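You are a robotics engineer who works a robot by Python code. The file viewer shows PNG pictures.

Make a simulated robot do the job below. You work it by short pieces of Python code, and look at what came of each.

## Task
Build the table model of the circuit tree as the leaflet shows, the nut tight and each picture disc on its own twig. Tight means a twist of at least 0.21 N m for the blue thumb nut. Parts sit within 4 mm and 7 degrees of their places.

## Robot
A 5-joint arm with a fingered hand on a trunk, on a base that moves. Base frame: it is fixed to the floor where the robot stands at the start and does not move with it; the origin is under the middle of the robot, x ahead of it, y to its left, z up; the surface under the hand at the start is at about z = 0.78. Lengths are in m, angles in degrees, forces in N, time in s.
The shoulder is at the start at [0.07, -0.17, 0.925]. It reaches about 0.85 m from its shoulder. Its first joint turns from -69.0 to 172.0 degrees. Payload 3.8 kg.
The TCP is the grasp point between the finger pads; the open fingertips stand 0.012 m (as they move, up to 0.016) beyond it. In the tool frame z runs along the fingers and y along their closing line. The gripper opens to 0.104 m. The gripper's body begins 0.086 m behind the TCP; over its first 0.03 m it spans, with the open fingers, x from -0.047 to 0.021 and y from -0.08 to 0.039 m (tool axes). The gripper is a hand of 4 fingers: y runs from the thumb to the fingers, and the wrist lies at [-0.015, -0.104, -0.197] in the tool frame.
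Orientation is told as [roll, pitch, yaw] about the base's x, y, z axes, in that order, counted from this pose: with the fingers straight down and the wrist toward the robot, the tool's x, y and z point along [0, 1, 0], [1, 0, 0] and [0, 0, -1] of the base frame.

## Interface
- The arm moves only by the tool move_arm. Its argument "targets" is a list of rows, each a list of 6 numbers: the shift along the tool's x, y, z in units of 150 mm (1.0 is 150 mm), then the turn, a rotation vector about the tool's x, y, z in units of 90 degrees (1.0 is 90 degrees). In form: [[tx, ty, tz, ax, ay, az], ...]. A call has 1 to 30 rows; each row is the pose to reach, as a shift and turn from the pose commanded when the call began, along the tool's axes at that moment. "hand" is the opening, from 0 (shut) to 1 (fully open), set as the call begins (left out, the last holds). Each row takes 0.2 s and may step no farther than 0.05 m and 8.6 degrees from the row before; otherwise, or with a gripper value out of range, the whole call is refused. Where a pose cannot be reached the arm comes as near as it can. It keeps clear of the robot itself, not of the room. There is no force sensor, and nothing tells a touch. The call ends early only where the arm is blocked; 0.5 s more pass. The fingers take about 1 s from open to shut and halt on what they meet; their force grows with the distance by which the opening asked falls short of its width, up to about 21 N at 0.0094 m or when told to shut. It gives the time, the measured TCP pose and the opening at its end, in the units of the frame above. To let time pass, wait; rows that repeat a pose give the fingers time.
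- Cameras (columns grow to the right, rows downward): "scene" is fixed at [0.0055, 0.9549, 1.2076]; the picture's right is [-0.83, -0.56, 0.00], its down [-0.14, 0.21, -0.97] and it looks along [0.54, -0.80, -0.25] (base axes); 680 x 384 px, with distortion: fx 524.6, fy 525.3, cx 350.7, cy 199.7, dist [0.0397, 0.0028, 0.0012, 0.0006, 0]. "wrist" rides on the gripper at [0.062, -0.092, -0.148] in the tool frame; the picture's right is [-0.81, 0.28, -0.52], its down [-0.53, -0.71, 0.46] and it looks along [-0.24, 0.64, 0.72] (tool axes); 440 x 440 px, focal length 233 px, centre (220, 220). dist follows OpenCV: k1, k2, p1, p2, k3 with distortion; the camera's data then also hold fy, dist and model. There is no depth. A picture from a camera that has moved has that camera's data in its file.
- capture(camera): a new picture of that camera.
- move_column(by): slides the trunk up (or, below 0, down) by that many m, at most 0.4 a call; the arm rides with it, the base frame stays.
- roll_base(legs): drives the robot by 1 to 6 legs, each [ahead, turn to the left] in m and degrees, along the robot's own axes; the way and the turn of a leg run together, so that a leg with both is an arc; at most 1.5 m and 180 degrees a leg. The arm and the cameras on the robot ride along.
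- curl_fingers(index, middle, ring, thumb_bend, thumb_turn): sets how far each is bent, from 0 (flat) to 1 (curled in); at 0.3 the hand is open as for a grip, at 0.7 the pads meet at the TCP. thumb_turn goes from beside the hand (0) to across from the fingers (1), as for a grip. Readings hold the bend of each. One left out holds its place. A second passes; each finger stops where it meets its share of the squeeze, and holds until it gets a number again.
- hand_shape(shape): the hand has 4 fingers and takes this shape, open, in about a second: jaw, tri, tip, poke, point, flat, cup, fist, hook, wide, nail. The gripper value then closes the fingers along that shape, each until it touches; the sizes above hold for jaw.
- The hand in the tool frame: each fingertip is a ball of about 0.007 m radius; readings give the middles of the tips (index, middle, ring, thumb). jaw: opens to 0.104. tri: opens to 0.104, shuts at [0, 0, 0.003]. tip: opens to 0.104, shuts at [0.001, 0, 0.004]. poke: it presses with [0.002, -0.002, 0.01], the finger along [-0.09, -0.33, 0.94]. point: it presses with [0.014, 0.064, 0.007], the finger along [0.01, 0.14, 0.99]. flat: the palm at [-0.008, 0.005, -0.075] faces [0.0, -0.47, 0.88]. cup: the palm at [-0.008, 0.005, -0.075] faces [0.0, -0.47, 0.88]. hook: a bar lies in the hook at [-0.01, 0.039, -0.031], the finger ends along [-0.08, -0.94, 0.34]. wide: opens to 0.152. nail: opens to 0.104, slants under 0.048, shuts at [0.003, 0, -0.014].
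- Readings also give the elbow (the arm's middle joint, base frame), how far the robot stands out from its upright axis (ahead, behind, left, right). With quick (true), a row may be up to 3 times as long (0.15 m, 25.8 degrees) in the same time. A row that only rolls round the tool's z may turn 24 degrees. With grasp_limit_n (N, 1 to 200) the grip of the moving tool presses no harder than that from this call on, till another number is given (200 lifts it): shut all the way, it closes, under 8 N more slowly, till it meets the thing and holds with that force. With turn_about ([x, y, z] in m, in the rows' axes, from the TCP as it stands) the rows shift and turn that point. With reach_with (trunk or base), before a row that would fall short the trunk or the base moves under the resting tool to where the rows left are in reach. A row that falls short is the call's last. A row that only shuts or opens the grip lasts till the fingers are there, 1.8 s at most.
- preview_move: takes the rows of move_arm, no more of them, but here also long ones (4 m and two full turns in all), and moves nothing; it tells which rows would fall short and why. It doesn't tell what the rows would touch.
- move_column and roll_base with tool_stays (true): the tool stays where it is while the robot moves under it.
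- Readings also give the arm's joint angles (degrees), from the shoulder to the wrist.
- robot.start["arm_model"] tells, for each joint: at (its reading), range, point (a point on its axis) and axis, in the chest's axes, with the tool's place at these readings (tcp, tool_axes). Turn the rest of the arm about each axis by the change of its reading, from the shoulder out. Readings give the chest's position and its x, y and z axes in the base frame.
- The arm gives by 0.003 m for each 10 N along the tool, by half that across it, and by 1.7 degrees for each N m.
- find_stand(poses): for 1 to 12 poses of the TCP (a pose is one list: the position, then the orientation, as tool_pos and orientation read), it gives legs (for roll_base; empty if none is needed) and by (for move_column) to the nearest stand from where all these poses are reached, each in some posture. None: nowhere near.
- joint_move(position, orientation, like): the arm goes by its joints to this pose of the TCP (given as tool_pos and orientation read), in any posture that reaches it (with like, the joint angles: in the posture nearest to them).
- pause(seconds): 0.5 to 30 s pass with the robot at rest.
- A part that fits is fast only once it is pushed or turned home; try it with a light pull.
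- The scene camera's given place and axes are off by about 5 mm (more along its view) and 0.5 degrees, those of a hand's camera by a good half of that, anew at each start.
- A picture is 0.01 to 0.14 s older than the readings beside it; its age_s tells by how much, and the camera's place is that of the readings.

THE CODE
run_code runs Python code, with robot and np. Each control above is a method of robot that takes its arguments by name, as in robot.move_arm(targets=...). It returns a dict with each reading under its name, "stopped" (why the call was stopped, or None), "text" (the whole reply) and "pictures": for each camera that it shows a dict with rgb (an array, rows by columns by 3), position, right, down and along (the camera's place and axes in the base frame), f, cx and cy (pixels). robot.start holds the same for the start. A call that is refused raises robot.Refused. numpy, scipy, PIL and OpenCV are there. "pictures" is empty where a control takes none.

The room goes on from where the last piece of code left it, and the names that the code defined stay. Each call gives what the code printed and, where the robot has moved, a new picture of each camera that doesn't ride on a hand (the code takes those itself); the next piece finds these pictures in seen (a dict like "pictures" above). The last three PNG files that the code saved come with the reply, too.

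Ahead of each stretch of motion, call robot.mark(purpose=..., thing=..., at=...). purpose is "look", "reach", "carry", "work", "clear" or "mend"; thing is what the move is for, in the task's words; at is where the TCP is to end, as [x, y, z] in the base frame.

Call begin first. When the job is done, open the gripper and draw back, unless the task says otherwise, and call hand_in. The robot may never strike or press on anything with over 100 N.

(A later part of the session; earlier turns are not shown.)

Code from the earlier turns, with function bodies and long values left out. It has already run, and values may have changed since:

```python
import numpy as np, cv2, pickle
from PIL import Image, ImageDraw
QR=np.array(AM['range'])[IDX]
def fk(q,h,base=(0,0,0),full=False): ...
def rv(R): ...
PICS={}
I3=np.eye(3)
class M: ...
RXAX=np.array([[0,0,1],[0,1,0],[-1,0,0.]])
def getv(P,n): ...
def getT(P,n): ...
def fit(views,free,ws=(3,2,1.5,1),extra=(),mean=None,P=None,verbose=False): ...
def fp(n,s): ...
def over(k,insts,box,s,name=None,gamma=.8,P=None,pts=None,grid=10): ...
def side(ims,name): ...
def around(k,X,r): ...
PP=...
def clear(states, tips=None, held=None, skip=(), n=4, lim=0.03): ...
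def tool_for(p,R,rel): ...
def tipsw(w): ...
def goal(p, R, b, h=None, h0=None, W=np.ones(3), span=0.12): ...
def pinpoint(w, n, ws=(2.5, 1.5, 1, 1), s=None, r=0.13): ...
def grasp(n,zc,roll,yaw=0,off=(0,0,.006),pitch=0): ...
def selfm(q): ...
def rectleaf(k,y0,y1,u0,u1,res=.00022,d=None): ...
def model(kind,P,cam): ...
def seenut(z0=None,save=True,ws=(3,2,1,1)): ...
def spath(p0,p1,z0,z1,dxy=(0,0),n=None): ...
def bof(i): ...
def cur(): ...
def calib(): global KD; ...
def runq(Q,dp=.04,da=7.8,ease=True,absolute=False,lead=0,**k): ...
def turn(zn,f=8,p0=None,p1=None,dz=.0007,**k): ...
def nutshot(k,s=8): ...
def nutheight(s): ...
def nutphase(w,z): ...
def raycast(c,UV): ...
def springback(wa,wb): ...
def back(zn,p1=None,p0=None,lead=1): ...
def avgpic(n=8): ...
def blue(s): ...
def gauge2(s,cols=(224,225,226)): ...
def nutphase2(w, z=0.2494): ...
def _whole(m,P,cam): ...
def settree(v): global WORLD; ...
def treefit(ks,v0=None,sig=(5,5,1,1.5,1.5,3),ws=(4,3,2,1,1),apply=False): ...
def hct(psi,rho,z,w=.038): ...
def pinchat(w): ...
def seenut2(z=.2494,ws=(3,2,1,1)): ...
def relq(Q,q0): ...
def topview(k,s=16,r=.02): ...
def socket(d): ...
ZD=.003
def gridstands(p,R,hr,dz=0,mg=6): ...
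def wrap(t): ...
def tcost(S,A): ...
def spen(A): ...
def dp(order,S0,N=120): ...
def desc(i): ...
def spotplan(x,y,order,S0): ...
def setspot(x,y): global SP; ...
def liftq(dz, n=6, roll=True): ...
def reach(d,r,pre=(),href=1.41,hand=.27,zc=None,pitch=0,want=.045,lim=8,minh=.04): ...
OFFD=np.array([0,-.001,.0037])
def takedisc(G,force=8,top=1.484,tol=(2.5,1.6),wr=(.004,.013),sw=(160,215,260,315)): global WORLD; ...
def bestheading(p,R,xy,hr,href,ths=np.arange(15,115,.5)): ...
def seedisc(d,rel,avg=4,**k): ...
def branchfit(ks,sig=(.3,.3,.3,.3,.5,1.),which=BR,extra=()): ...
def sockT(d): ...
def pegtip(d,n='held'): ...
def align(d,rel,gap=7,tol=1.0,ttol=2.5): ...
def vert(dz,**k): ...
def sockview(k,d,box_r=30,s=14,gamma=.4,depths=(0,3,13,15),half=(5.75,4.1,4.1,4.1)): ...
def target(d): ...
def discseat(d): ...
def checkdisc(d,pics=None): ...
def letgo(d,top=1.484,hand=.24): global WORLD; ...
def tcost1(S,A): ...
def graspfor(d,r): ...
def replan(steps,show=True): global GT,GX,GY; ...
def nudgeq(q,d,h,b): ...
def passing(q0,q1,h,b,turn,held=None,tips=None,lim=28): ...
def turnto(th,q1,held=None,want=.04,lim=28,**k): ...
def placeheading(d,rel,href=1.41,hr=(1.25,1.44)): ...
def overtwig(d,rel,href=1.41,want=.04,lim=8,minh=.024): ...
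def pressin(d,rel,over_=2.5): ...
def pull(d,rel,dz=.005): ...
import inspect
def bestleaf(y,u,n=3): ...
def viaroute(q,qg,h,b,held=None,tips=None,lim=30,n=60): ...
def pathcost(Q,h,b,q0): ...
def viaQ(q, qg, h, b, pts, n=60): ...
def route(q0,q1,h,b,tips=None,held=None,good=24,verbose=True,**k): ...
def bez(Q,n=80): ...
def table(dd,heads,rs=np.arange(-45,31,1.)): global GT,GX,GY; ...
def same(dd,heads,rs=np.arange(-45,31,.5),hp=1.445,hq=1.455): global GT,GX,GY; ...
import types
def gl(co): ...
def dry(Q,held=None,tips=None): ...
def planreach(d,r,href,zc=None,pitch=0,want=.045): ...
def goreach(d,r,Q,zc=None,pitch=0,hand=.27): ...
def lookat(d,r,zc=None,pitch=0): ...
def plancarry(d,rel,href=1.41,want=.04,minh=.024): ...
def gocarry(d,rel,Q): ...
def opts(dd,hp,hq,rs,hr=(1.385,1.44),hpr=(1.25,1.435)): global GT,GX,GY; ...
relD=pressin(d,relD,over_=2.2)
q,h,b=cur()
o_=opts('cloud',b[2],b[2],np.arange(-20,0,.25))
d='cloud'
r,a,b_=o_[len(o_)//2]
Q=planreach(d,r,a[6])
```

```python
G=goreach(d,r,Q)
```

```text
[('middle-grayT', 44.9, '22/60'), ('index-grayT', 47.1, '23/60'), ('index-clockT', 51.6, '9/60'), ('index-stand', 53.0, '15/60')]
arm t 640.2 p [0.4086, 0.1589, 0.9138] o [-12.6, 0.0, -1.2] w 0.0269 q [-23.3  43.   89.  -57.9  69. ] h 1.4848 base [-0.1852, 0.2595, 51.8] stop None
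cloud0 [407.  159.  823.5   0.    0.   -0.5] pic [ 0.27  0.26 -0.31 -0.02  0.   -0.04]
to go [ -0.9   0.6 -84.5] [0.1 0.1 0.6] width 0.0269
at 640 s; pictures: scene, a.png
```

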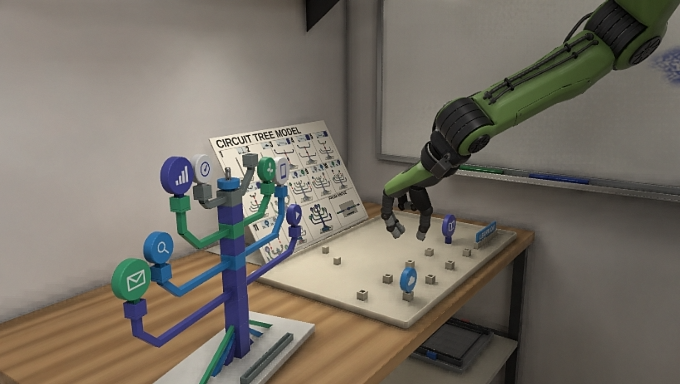

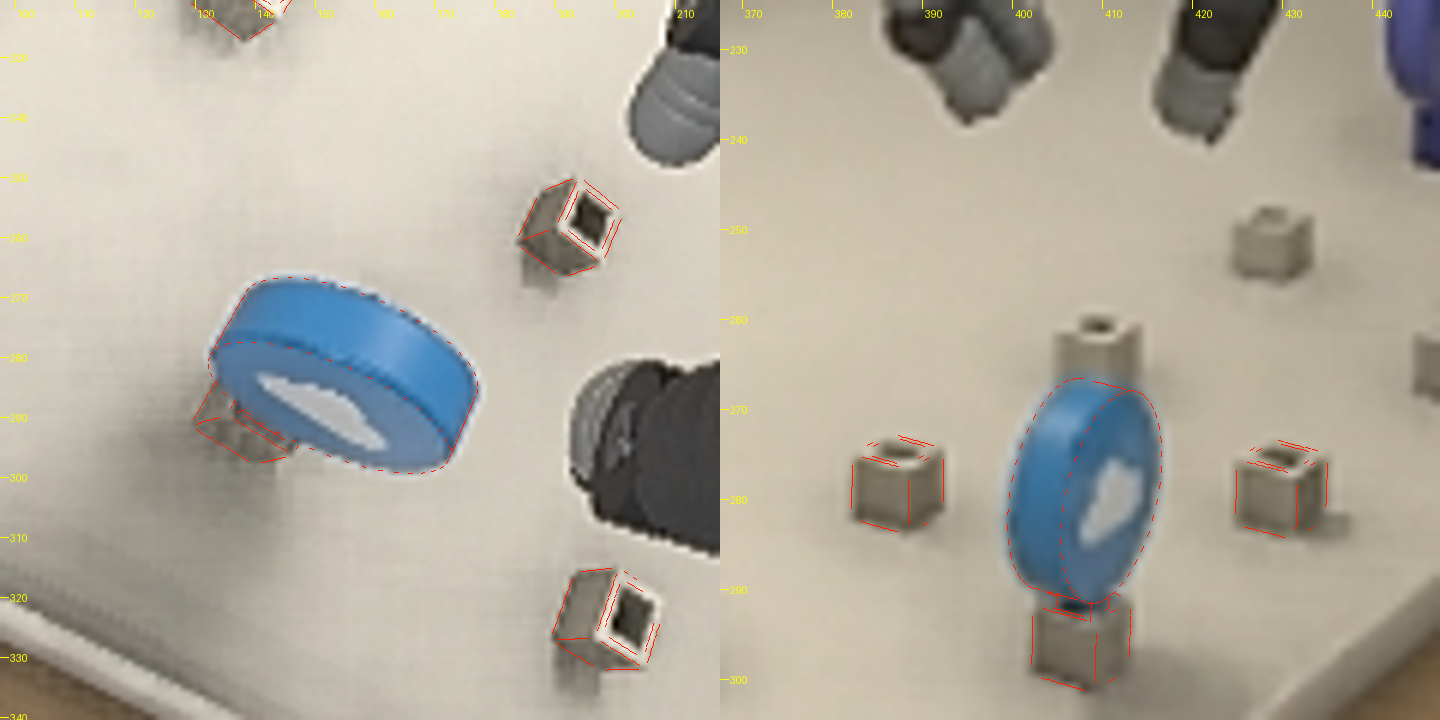

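```python
relD=takedisc(G); Q=plancarry(d,relD,b_[6])
```

```text
off along x 0.6, along closing 0.9, down 84.5 [0.1 0.1 0.6]
 [('index-h_cloud', 21.8), ('thumb-h_cloud', 22.9), ('middle-h_cloud', 26.0)]
col t 641.8 p [0.4083, 0.1593, 0.8308] o [-12.6, -0.1, -1.1] w 0.0269 q [-23.4  43.1  89.1 -57.9  69.1] h 1.4002 base [-0.1852, 0.2595, 51.8] stop None
cloud0 [406.7 159.2 823.5   0.    0.   -1. ] pic [ 0.31 -0.53 -0.92  0.03  0.02  0.01]
left [-0.9  1.3 -0.4]
arm t 643.1 p [0.4081, 0.1592, 0.8302] o [-12.5, 0.0, -1.2] w 0.0072 q [-23.4  43.1  89.  -57.9  69.1] h 1.4001 base [-0.1852, 0.2595, 51.8] stop None
   tips [[0.0088, 0.0089, 0.0033], [-0.0081, 0.0096, 0.002], [-0.0003, -0.0145, 0.003]]
col t 644.4 p [0.4083, 0.1575, 0.9145] o [-12.6, 0.0, -1.2] w 0.0069 q [-23.3  43.   88.7 -57.7  69. ] h 1.4849 base [-0.1852, 0.2595, 51.8] stop None
   tips 0.0069 [[0.0088, 0.0089, 0.0033], [-0.0095, 0.0088, 0.0034], [-0.0002, -0.0124, 0.0033]]
held [406.3 157.9 907.6   0.1  -0.2   1.9] score 0.69 tries 1 sd [0.3, 0.3, 0.4, 0.5, 0.5, 0.9] change in hand [-0.7 -0.4  0.5] [ 0.1 -0.2  2.8]
goal [  38.3   32.8   88.3 -101.7   24.2] 1.363 margin 13 self 48 tilt left 1.04 way down 0.122
[('wrist-shelf', 24.3, '59/60'), ('palm-shelf', 29.8, '59/60'), ('held-personT', 36.6, '41/60'), ('index-phoneT', 39.1, '28/60')] margin [43.0, 56.0, 42.0, 13.0, 104.0] jump 1.4
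   [-23.  43.  89. -59.  68.] [0.413 0.164 0.918]
   [-18.  43.  94. -67.  63.] [0.427 0.199 0.953]
   [-14.  43.  98. -72.  57.] [0.44  0.236 0.989]
   [ -8.  42. 101. -77.  52.] [0.456 0.271 1.024]
   [ -1.  41. 102. -82.  47.] [0.473 0.302 1.06 ]
   [  7.  39. 100. -87.  41.] [0.49  0.33  1.098]
   [ 17.  37.  98. -93.  36.] [0.506 0.356 1.136]
   [ 26.  35.  94. -98.  31.] [0.519 0.382 1.176]
   [  35.   33.   90. -101.   26.] [0.53  0.407 1.216]
   [  38.   33.   88. -102.   24.] [0.536 0.418 1.232]
down [('index-grayT', 20.5, '5/5'), ('thumb-grayT', 22.0, '5/5'), ('middle-grayT', 24.0, '5/5'), ('wrist-shelf', 24.3, '0/5')]
at 644 s; pictures: scene, b.png, a.png
```

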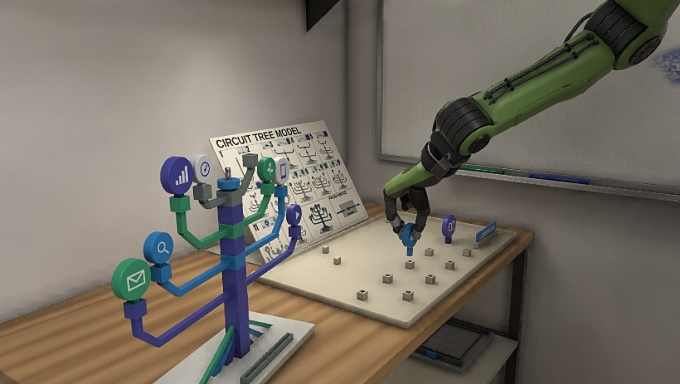

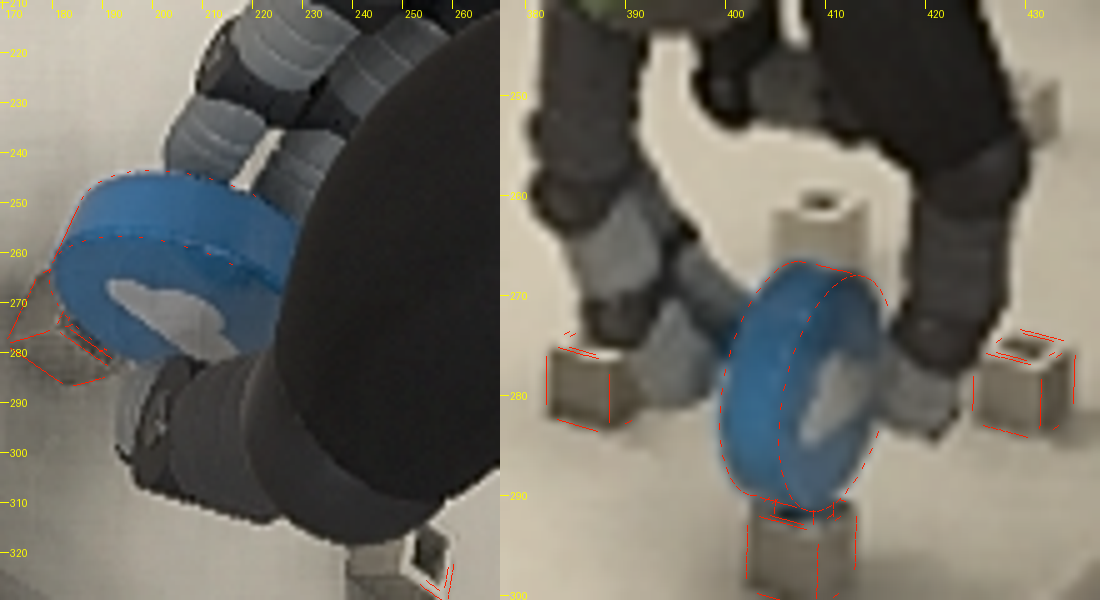

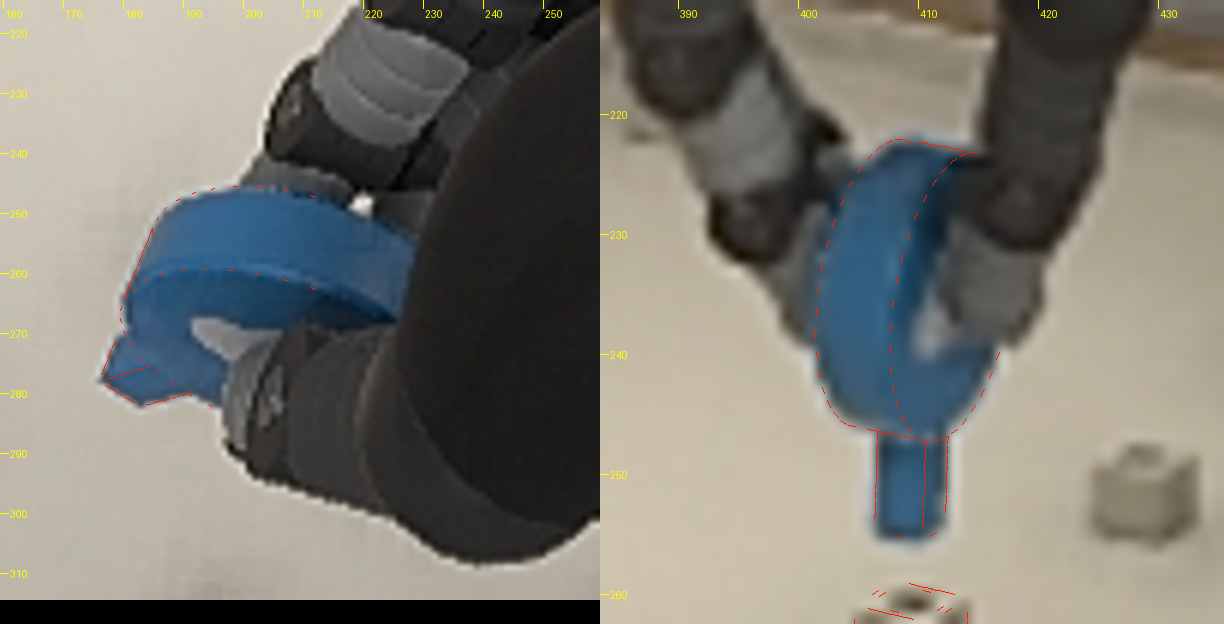

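```python
q,h,b=cur(); pp_,Rp_=tool_for(*target(d),relD)
for hs in (1.36,1.38,1.40,1.42,1.44):
    qg,_,m,er=goal(pp_,Rp_,b,h=hs); print(hs,qg.round(1),round(m),round(er,2),np.degrees(rv(fk(qg,hs,b)[1]@Rp_.T)).round(2))
def plancarry(d,rel,href=1.41,want=.04,minh=.024,hs=None):
    calib(); q,h,b=cur(); held=('d_'+d,)+rel; tg=target(d); pp_,Rp_=tool_for(*tg,rel)
    qg,hs,m,er=goal(pp_,Rp_,b,h0=href) if hs is None else (lambda t:(t[0],hs,t[2],t[3]))(goal(pp_,Rp_,b,h=hs)); print('goal',qg.round(1),round(hs,3),'margin',round(m),'self',round(selfm(qg)),'tilt left',round(er,2),'way down',round(h-hs,3))
    for _ in range(2): qg,_,m,er=goal(tg[0]-fk(qg,hs,b)[1]@rel[0],Rp_,b,h=hs)
    Q=route(q,qg,h,b,held=held,want=want,keepR=.5,ramp=(.2,.2)); dry(Q,held=held)
    print('down',clear([(qg,x,b) for x in np.linspace(h,hs,6)],lim=.04)); return Q
Q=plancarry(d,relD,hs=1.42)
```

```text
1.36 [  38.6   32.8   88.4 -102.    24. ] 13 1.04 [0.81 0.38 0.5 ]
1.38 [ 36.5  32.5  87.6 -99.5  25.2] 15 1.1 [0.85 0.43 0.52]
1.4 [ 34.6  32.1  86.6 -96.9  26.3] 18 1.26 [0.97 0.53 0.59]
1.42 [ 32.8  31.7  85.3 -94.1  27.3] 21 1.51 [1.15 0.67 0.7 ]
1.44 [ 31.2  31.3  83.8 -91.2  28.2] 24 1.85 [1.38 0.87 0.84]
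goal [ 32.8  31.7  85.3 -94.1  27.3] 1.42 margin 21 self 46 tilt left 1.51 way down 0.065
[('held-personT', 34.7, '47/60'), ('held-grayT', 35.3, '52/60'), ('index-phoneT', 39.7, '31/60'), ('held-phoneT', 42.9, '44/60')] margin [43.0, 55.0, 43.0, 19.0, 104.0] jump 1.2
   [-23.  43.  89. -59.  68.] [0.414 0.163 0.918]
   [-18.  43.  93. -66.  63.] [0.429 0.196 0.948]
   [-13.  42.  97. -72.  59.] [0.44 0.23 0.98]
   [ -8.  42. 100. -77.  55.] [0.452 0.262 1.014]
   [ -2.  41. 101. -82.  51.] [0.465 0.291 1.047]
   [  5.  39. 100. -87.  45.] [0.479 0.318 1.079]
   [ 13.  37.  98. -92.  39.] [0.495 0.344 1.111]
   [ 22.  35.  94. -95.  33.] [0.51  0.372 1.14 ]
   [ 30.  33.  88. -95.  28.] [0.527 0.403 1.166]
   [ 33.  32.  85. -94.  27.] [0.536 0.417 1.175]
down [('index-grayT', 20.5, '5/5'), ('thumb-grayT', 22.0, '5/5'), ('middle-grayT', 23.9, '5/5')]
at 644 s; pictures: none, as the robot has not moved
```

```python
relD=gocarry(d,relD,Q)
```

```text
[('held-personT', 34.7, '47/60'), ('held-grayT', 35.3, '52/60'), ('index-phoneT', 39.7, '31/60'), ('held-phoneT', 42.9, '44/60')]
arm t 647.1 p [0.5359, 0.4172, 1.1757] o [-11.5, 0.5, 9.0] w 0.0069 q [ 33.1  31.7  85.1 -94.   26.9] h 1.4844 base [-0.1852, 0.2595, 51.8] stop None
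held [ 532.7  418.7 1169.5    1.4    0.6   12.3] score 0.68 tries 1 sd [0.3, 0.2, 0.3, 0.5, 0.4, 0.7] change in hand [ 0.2 -0.1 -0.4] [0.2 0.2 0.7]
   peg tip from the mouth [ 0.9  3.4 53.9] tilt [1.4 0.6 1. ]
at 647 s; pictures: scene, a.png
```

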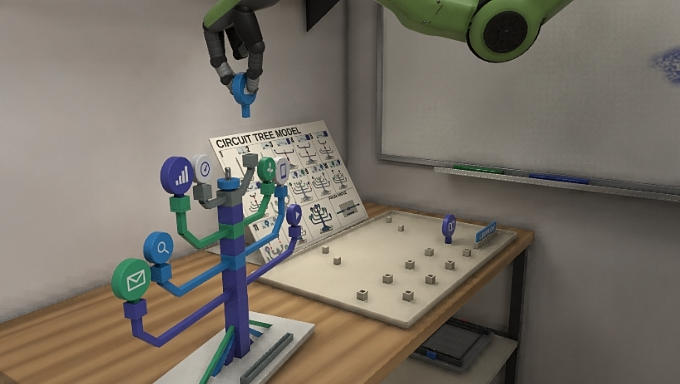

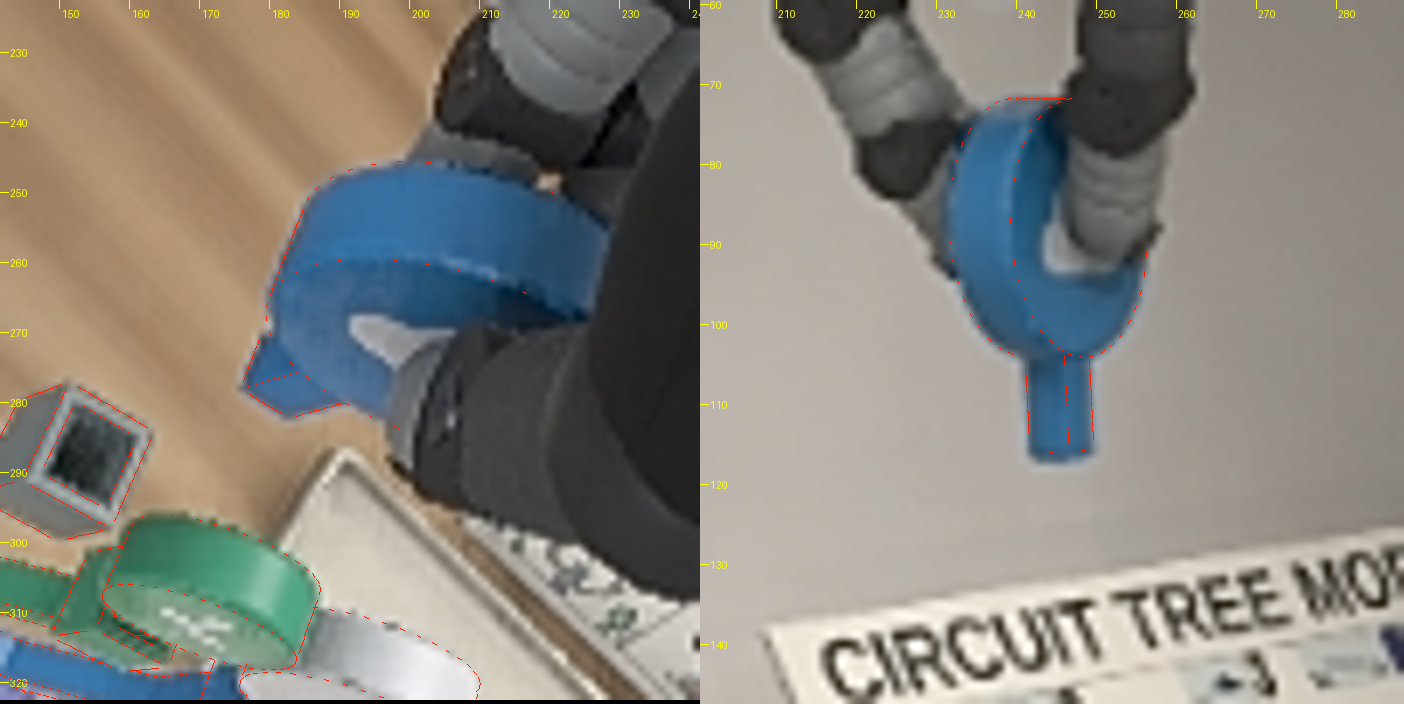

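```python
relD=align(d,relD,gap=8,tol=1.2)
```

```text
col t 648.2 p [0.5351, 0.418, 1.1303] o [-11.4, 0.4, 8.9] w 0.0069 q [ 33.2  31.7  85.1 -93.9  26.9] h 1.4369 base [-0.1852, 0.2595, 51.8] stop None
held [ 533.3  418.7 1124.5    1.6    0.4   12.3] score 0.60 tries 1 sd [0.3, 0.2, 0.3, 0.5, 0.5, 0.8] change in hand [ 0.   0.  -0.1] [ 0.1 -0.  -0. ]
   peg tip from the mouth [1.7 3.4 8.9] tilt [1.6 0.4 0.9]
   correct [1.7 3.4 8.9] [1.6 0.4 0.9] left [1.3 0.8 0.8]
arm t 648.8 p [0.5357, 0.4148, 1.1274] o [-11.4, 0.3, 8.4] w 0.0069 q [ 32.4  32.   85.5 -93.9  27.7] h 1.4369 base [-0.1852, 0.2595, 51.8] stop None
held [ 532.   414.9 1121.1    1.7    0.3   11.4] score 0.66 tries 1 sd [0.3, 0.2, 0.3, 0.5, 0.4, 0.7] change in hand [ 0.  -0.2  0. ] [ 0.2 -0.  -0.4]
   peg tip from the mouth [-0.3 -0.1  5.5] tilt [1.7 0.4 0. ]
at 649 s; pictures: scene, a.png
```

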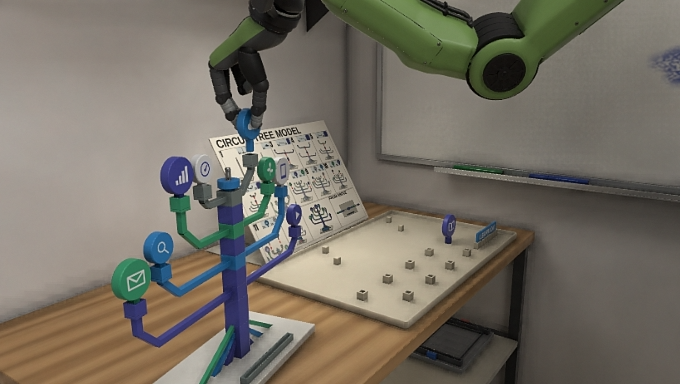

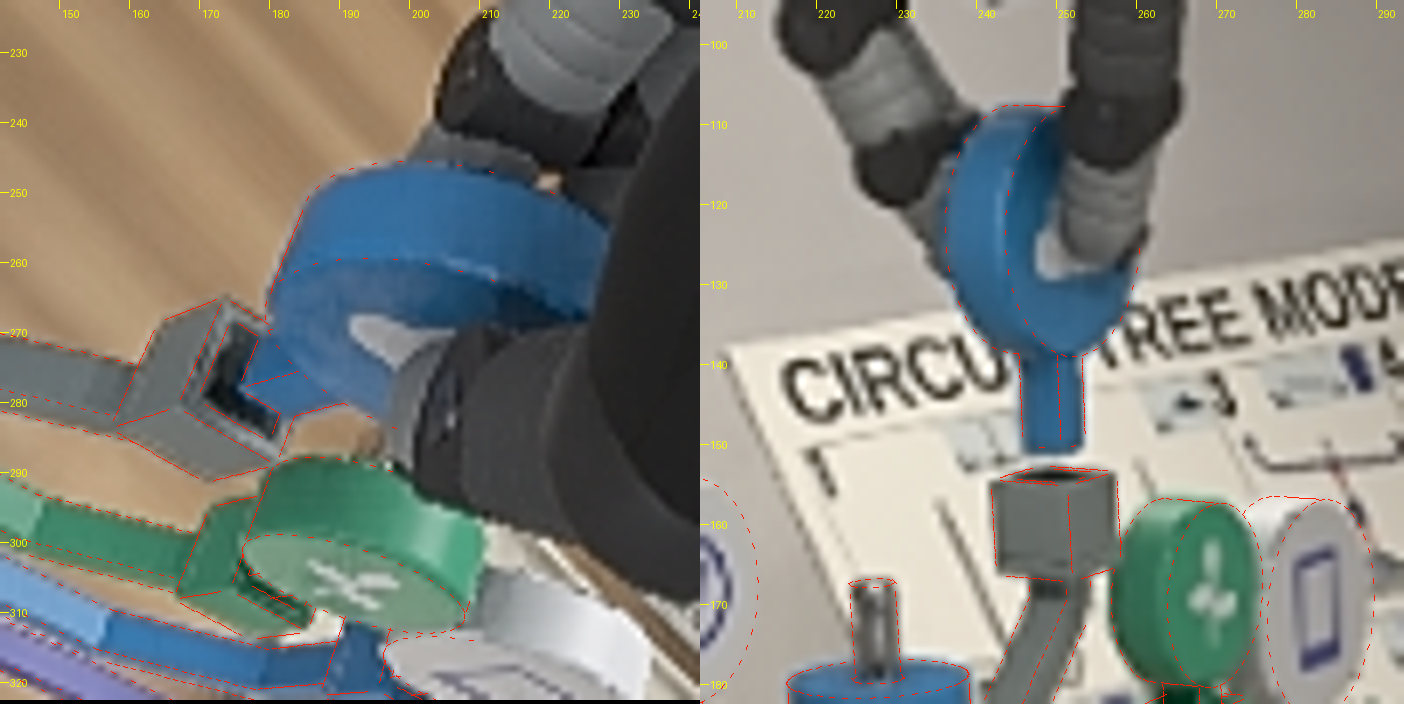

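```python
relD=pressin(d,relD,over_=2.2)
```

```text
at the seat [('index-grayT', 17.6, '0/0'), ('thumb-grayT', 19.0, '0/0')]
col t 649.7 p [0.5336, 0.4154, 1.1086] o [-11.4, 0.2, 8.4] w 0.0066 q [ 32.5  32.   85.5 -93.9  27.7] h 1.4184 base [-0.1852, 0.2595, 51.8] stop None
held [ 531.7  415.2 1103.3    1.6    0.2   12.9] score 0.60 tries 1 sd [0.3, 0.2, 0.3, 1.2, 0.6, 0.8] change in hand [-0.2 -0.2 -0.3] [-0.2  0.1  1.6]
   peg tip from the mouth [ -0.5   0.2 -12.3] tilt [1.6 0.2 1.6]
hand went -18.1 of -20.7
at 650 s; pictures: scene, a.png
```

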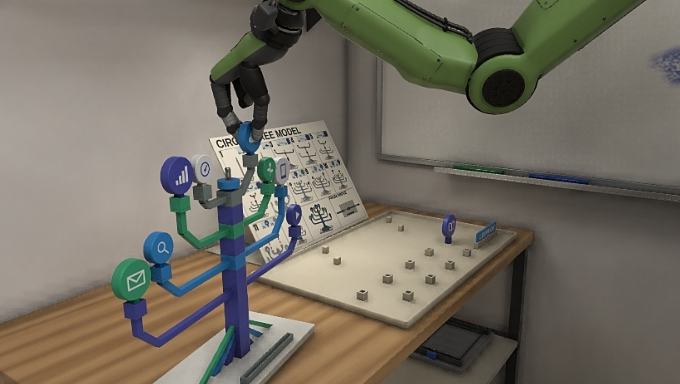

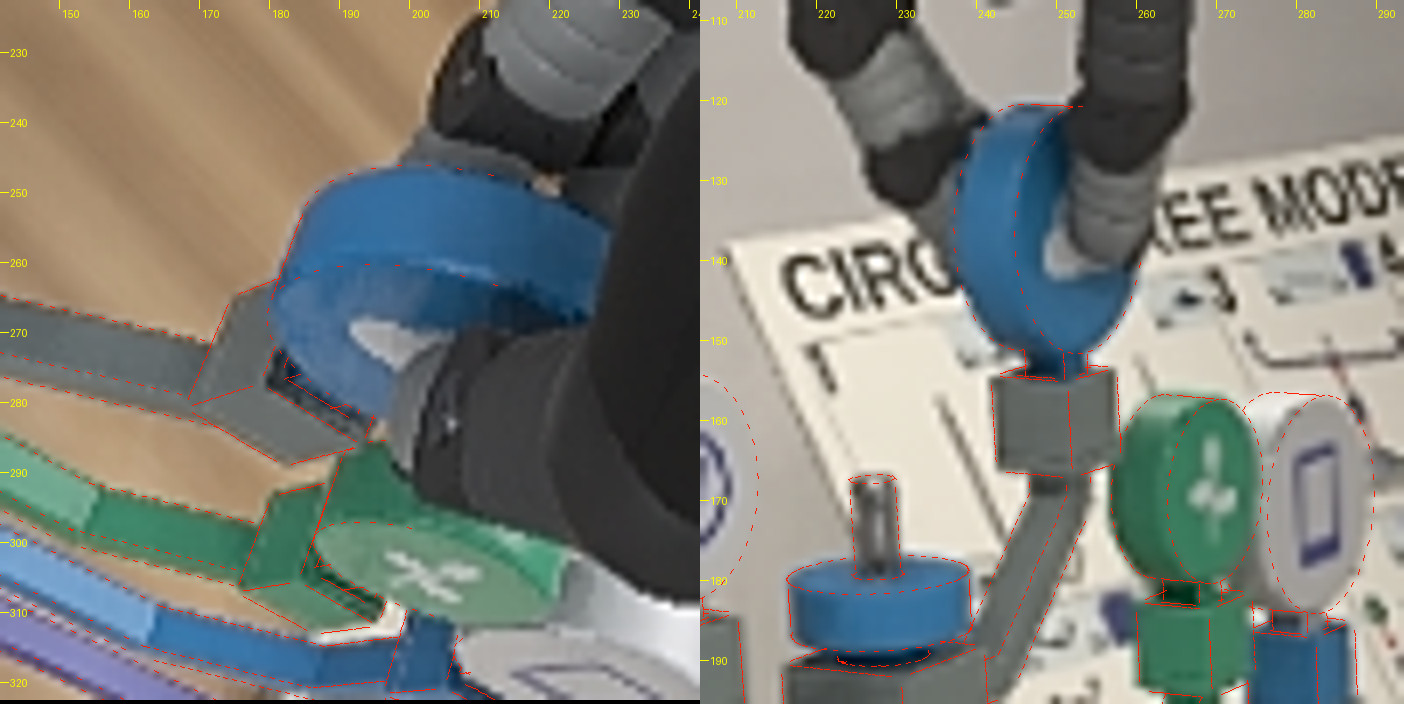

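```python
letgo(d)
ims=[]
for y_,u_ in [(.05,-.095),(-.06,-.095),(-.17,-.095)]:
    bb=bestleaf(y_,u_-.03,3); print(bb)
    ims.append(np.hstack([np.array(rectleaf(k_,y_+.06,y_-.06,u_+.015,u_-.085,res=.00025))[:400,:480] for a_,k_ in bb]))
Image.fromarray(np.vstack(ims)).save('b.png')
```

```text
arm t 651.2 p [0.5351, 0.4149, 1.1061] o [-11.3, 0.4, 8.3] w 0.0247 q [ 32.3  32.   85.4 -93.8  27.7] h 1.4175 base [-0.1852, 0.2595, 51.8] stop None
   tips [[0.0069, 0.0201, 0.0039], [-0.0086, 0.0192, 0.0028], [0.0001, -0.0188, 0.003]]
 [('thumb-cloudT', 3.1), ('middle-cloudT', 8.5), ('index-cloudT', 10.1)]
col t 652.5 p [0.5346, 0.4149, 1.1713] o [-11.3, 0.5, 8.3] w 0.0247 q [ 32.3  31.9  85.5 -93.9  27.7] h 1.4841 base [-0.1852, 0.2595, 51.8] stop None
cloud off its place by [-0.4  0.   0.8] mm [ 0.4 -0.6  1.1] deg
[(np.float64(469.79677584886855), 'W2'), (np.float64(334.6882184206535), 'W37'), (np.float64(281.6004634667538), 'W55')]
[(np.float64(498.07795891947757), 'W2'), (np.float64(354.8944163156747), 'W37'), (np.float64(298.2236101605513), 'W55')]
[(np.float64(316.1813262321435), 'W55'), (np.float64(261.38368851021534), 'W54'), (np.float64(259.29333022202405), 'W53')]
at 653 s; pictures: scene, a.png, b.png
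```

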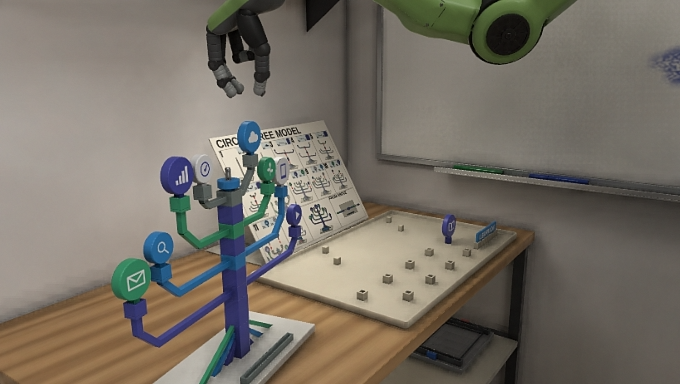

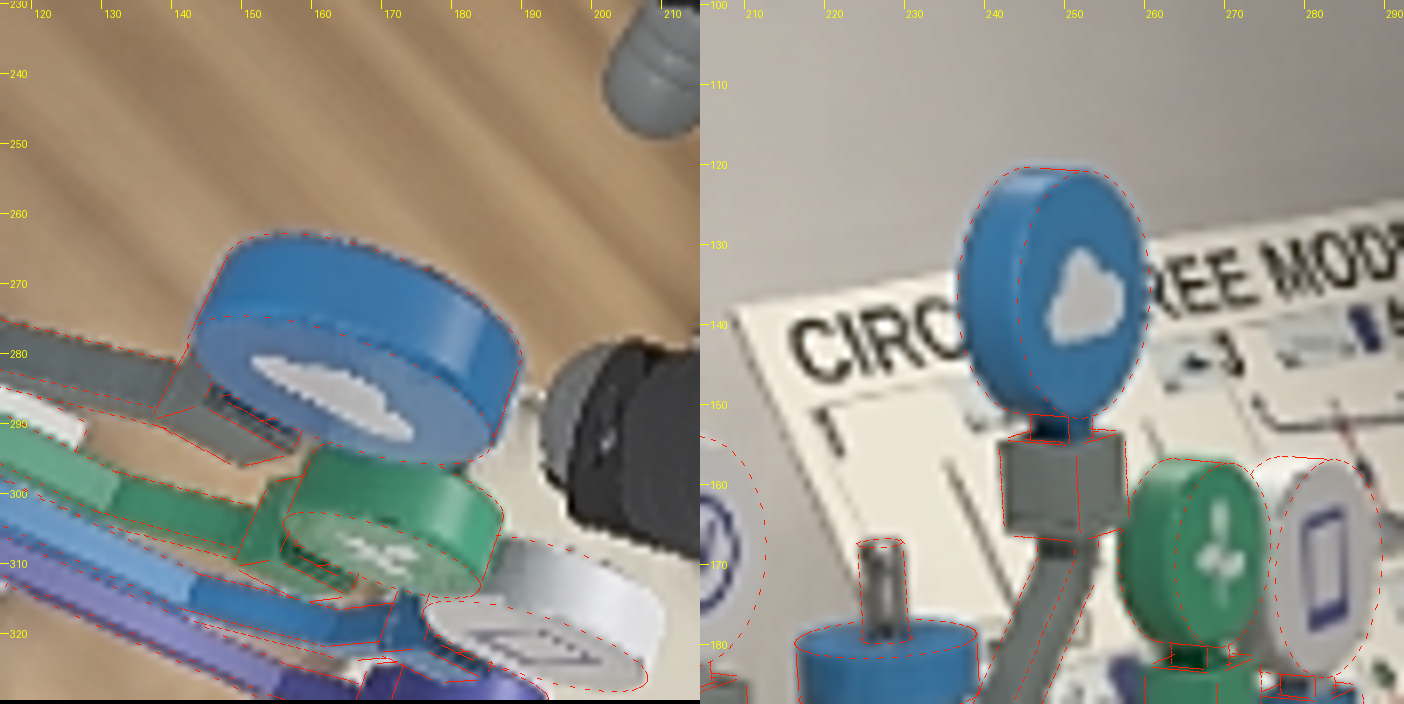

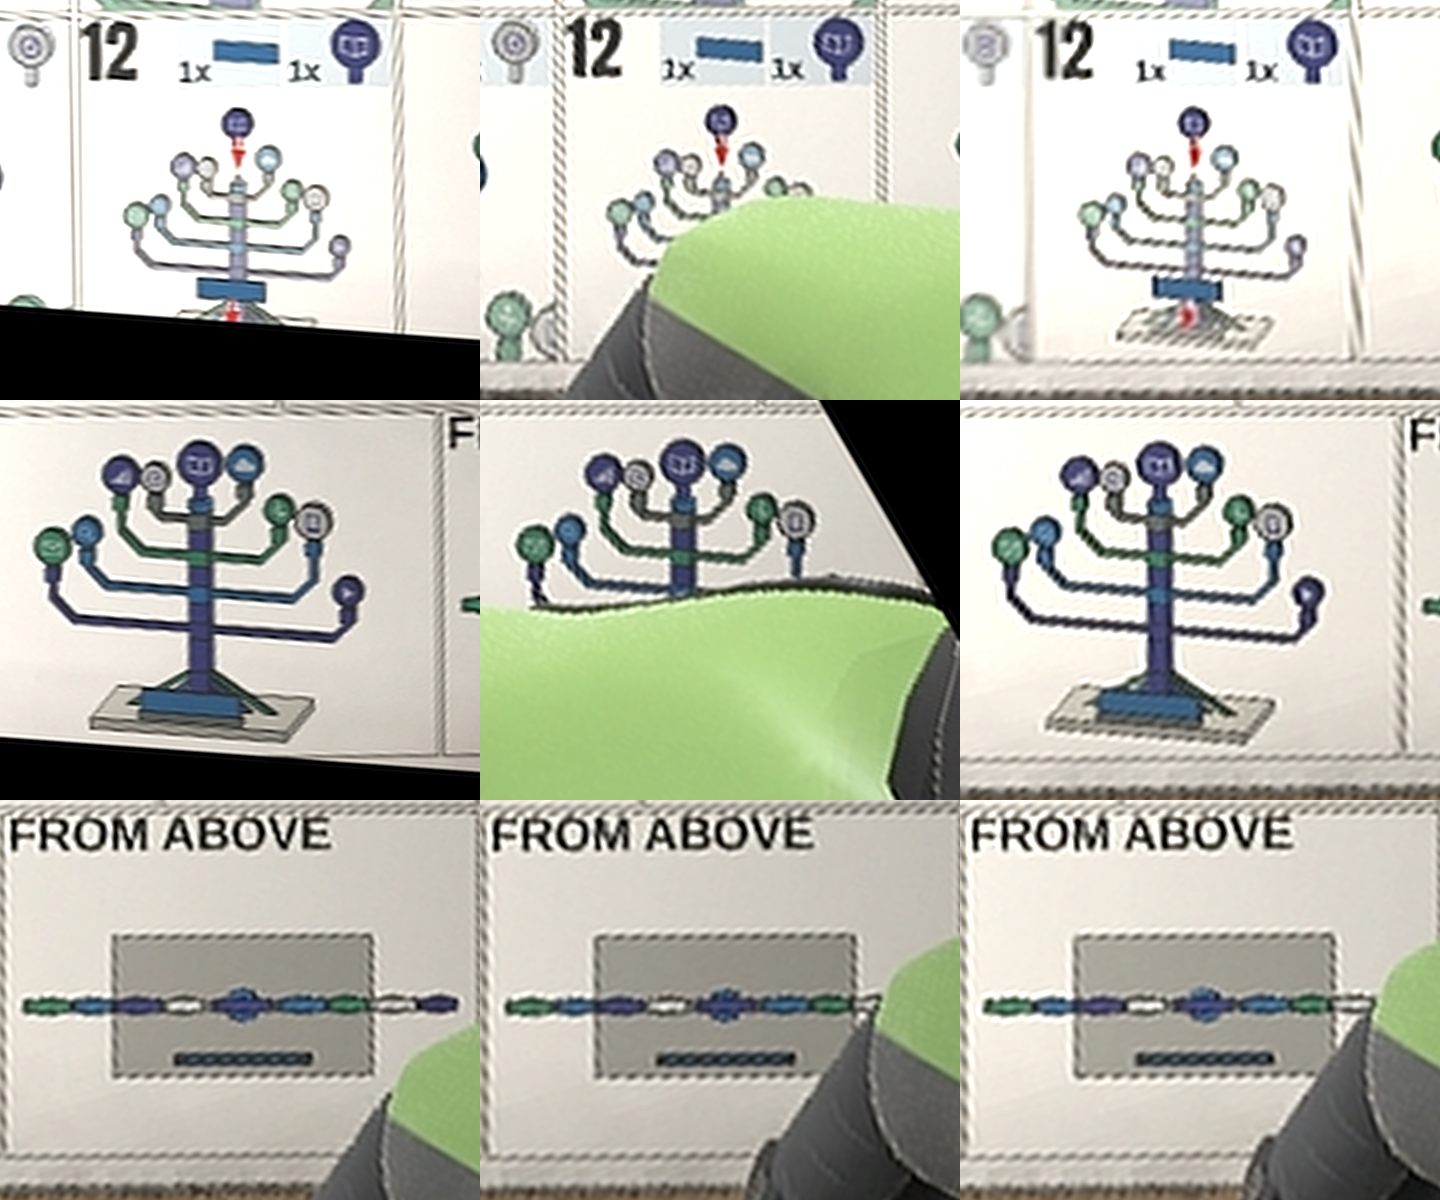

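```python
q,h,b=cur(); o_=opts('book',b[2],b[2],np.arange(-14,8,.25),hr=(1.33,1.44)); print([(t[0],round(t[2][6],3)) for t in o_])
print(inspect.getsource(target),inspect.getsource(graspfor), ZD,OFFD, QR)
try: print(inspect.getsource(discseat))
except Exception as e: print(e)
print(getv(PP,'book0'))
```

```text
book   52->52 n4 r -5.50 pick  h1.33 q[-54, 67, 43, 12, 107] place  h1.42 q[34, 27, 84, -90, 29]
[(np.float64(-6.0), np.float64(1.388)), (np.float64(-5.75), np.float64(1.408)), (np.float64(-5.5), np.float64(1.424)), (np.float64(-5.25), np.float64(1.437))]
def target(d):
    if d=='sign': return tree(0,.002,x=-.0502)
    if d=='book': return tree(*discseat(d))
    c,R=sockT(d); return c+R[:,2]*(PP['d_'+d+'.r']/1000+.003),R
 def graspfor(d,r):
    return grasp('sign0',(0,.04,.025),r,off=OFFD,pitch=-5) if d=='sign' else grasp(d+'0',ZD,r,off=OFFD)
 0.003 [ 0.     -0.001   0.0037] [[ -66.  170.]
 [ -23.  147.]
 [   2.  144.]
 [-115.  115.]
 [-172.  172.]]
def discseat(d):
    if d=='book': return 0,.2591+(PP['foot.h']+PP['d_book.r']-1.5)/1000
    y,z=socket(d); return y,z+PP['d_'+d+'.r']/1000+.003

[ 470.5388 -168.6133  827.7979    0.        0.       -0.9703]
at 653 s; pictures: none, as the robot has not moved
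```

```python
d='book'; r,a,b_=o_[1]; Q=planreach(d,r,a[6])
pg,Rg,_=grasp('book0',ZD,r,off=OFFD); qg=Q[-1]; print(clear([(qg,x_,b) for x_ in np.linspace(h,a[6],8)],tips=tipsw(.03),lim=.06,skip=['book0']))
```

```text
goal [-54.3  67.5  43.5  11.8 107.9] 1.324 margin 12 tilt left 0.04 way down 0.16
[('thumb-cloudT', 42.4, '0/60'), ('wrist-shelf', 44.6, '3/60'), ('index-cloudT', 46.2, '0/60'), ('middle-cloudT', 52.0, '0/60')] margin [12.0, 56.0, 42.0, 22.0, 64.0] jump 2.0
   [ 32.  33.  86. -93.  29.] [0.543 0.407 1.176]
   [ 24.  41.  87. -84.  37.] [0.581 0.347 1.173]
   [ 14.  47.  84. -73.  47.] [0.6   0.281 1.133]
   [  1.  53.  80. -61.  56.] [0.605 0.208 1.081]
   [-10.  57.  74. -47.  66.] [0.598 0.132 1.035]
   [-21.  60.  67. -34.  75.] [0.583 0.059 1.004]
   [-31.  63.  61. -21.  85.] [ 0.562 -0.007  0.988]
   [-40.  66.  54.  -7.  94.] [ 0.535 -0.068  0.983]
   [-50.  67.  47.   6. 104.] [ 0.496 -0.134  0.988]
   [-54.  67.  44.  12. 108.] [ 0.473 -0.167  0.995]
[('index-tray', 41.1, '7/7'), ('thumb-sign0', 41.5, '7/7'), ('middle-tray', 43.1, '7/7'), ('thumb-tray', 43.2, '7/7')]
at 653 s; pictures: none, as the robot has not moved
```

```python
G=goreach(d,r,Q)
```

```text
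[('thumb-cloudT', 42.4, '0/60'), ('wrist-shelf', 44.6, '3/60'), ('index-cloudT', 46.2, '0/60'), ('middle-cloudT', 52.0, '0/60')]
arm t 656.9 p [0.4697, -0.1682, 0.9932] o [-5.9, 0.2, -1.1] w 0.0264 q [-54.7  67.6  43.9  11.6 108.1] h 1.4841 base [-0.1852, 0.2595, 51.8] stop None
book0 [ 470.2 -167.4  827.7    0.     0.    -0.9] pic [ 0.48 -0.37 -0.48 -0.04 -0.01 -0.01]
to go [   0.6    1.7 -160. ] [ 0.  -0.3  0.1] width 0.0264
at 657 s; pictures: scene, a.png
```

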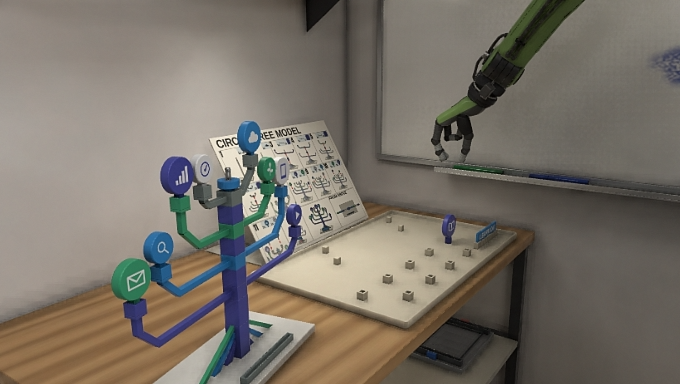

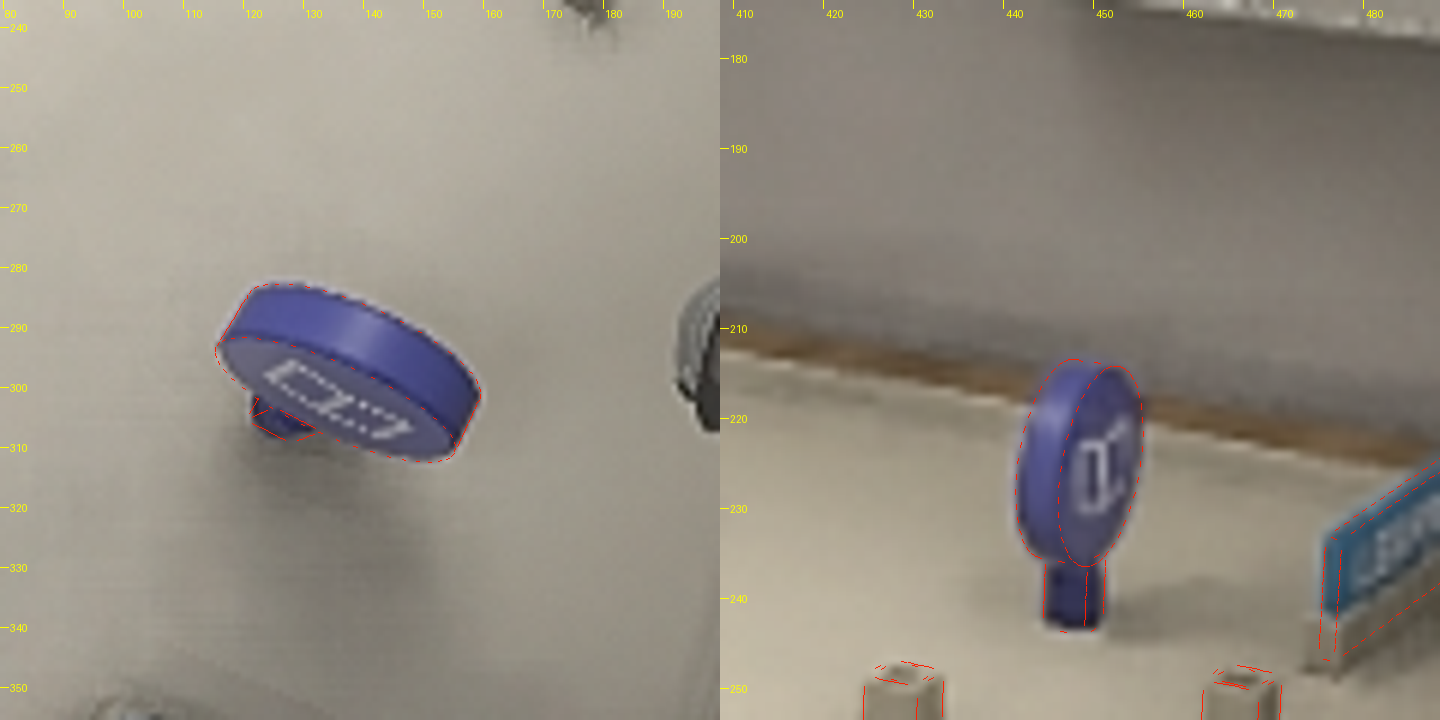

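```python
fs=[(nm,fn) for nm,fn in globals().items() if isinstance(fn,types.FunctionType) and any('foot' in str(c_) for c_ in fn.__code__.co_consts)]
print([f_[0] for f_ in fs])
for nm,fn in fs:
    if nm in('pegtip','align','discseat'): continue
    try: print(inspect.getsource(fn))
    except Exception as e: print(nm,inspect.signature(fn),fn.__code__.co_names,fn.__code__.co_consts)
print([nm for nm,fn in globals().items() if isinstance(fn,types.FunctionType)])
```

```text
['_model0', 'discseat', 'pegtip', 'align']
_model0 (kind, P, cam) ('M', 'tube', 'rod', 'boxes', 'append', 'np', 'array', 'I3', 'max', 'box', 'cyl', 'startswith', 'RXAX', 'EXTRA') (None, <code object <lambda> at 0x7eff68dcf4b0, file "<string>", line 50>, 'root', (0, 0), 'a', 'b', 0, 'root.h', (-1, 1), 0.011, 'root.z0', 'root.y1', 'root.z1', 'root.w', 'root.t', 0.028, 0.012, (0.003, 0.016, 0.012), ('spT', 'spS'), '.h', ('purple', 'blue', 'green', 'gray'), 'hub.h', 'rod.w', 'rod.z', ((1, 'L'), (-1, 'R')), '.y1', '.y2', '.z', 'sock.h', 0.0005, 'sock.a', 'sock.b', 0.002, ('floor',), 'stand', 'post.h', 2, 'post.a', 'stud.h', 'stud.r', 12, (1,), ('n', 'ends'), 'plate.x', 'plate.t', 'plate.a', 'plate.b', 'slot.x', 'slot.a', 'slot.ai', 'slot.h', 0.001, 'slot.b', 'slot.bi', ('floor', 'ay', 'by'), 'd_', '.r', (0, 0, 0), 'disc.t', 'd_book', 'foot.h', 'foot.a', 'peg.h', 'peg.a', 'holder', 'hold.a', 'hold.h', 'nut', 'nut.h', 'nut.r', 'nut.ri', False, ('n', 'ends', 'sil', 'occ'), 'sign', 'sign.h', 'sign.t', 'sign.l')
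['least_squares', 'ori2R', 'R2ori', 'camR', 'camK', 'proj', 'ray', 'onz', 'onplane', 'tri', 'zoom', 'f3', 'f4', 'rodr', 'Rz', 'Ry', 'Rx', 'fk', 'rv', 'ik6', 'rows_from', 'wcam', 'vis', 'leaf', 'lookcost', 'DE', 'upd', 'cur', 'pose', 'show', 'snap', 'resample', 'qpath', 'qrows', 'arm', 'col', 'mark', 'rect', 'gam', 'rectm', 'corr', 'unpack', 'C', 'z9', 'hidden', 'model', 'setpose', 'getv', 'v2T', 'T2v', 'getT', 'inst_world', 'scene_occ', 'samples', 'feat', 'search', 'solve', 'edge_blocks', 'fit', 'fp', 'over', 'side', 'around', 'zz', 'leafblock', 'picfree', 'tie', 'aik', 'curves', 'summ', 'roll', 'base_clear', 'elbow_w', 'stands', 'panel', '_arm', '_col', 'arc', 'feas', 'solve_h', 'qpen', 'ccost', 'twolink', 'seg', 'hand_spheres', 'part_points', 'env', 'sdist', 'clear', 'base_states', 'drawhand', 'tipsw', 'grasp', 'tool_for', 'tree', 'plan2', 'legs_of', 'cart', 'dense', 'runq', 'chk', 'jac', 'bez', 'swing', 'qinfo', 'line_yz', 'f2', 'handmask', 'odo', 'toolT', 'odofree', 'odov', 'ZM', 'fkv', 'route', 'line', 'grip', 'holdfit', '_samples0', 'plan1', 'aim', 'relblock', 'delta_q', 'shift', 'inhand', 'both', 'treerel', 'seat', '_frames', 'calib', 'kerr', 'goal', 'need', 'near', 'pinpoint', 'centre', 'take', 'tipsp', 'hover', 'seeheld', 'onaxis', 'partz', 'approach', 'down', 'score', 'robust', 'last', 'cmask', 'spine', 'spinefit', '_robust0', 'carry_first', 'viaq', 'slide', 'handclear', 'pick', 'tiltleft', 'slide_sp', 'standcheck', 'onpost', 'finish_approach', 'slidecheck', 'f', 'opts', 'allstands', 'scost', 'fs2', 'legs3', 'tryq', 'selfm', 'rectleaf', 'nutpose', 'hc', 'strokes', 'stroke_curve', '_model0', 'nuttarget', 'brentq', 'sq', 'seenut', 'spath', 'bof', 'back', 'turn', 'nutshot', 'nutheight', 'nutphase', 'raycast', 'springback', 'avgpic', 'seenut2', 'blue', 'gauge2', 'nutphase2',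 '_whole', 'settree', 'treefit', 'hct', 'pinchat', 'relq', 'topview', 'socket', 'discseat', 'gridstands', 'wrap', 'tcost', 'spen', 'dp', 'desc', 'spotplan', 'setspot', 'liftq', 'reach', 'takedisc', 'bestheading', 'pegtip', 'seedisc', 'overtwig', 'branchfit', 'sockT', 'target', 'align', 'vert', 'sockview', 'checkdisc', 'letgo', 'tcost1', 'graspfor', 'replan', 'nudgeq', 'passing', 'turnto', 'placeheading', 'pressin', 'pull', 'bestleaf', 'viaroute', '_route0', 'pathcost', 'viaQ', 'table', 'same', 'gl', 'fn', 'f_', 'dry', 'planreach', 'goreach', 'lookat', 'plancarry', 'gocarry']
at 657 s; pictures: none, as the robot has not moved
```

```python
_model1=model
def model(kind,P,cam):
    if kind=='d_book':
        m=M(); r_=P['d_book.r']/1000; fh=P['foot.h']/1000
        m.cyl((0,0,0),RXAX,r_,P['disc.t']/2000,cam); m.cyl((0,0,-r_-fh/2+.0002),I3,P['foot.a']/1000,fh/2+.0002,cam,n=24,ends=(-1,)); return m
    return _model1(kind,P,cam)
w,s=avgpic(6); vv=pinpoint(w,'book0')
it=[('d_book','book0')]
ks=[k_ for k_ in PICS if k_.startswith('W')]
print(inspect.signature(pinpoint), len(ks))
fit({w:it,s:it},{**fp('book0',[1,1,1,.1,.1,1]),'foot.a':1,'foot.h':1,'d_book.r':.5},ws=(2,1.5,1)); print(getv(PP,'book0'),PP['foot.a'],PP['foot.h'],PP['d_book.r'])
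Xb=getT(PP,'book0')[0]-[0,0,.01]; side([over(w,it,around(w,Xb,32),10),over(s,it,around(s,Xb,20),16)],'a.png')
```

```text
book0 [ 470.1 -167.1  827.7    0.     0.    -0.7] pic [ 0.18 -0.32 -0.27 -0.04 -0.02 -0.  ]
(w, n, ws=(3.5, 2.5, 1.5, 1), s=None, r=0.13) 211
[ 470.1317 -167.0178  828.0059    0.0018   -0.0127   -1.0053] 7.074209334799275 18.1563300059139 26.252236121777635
at 657 s; pictures: a.png
```

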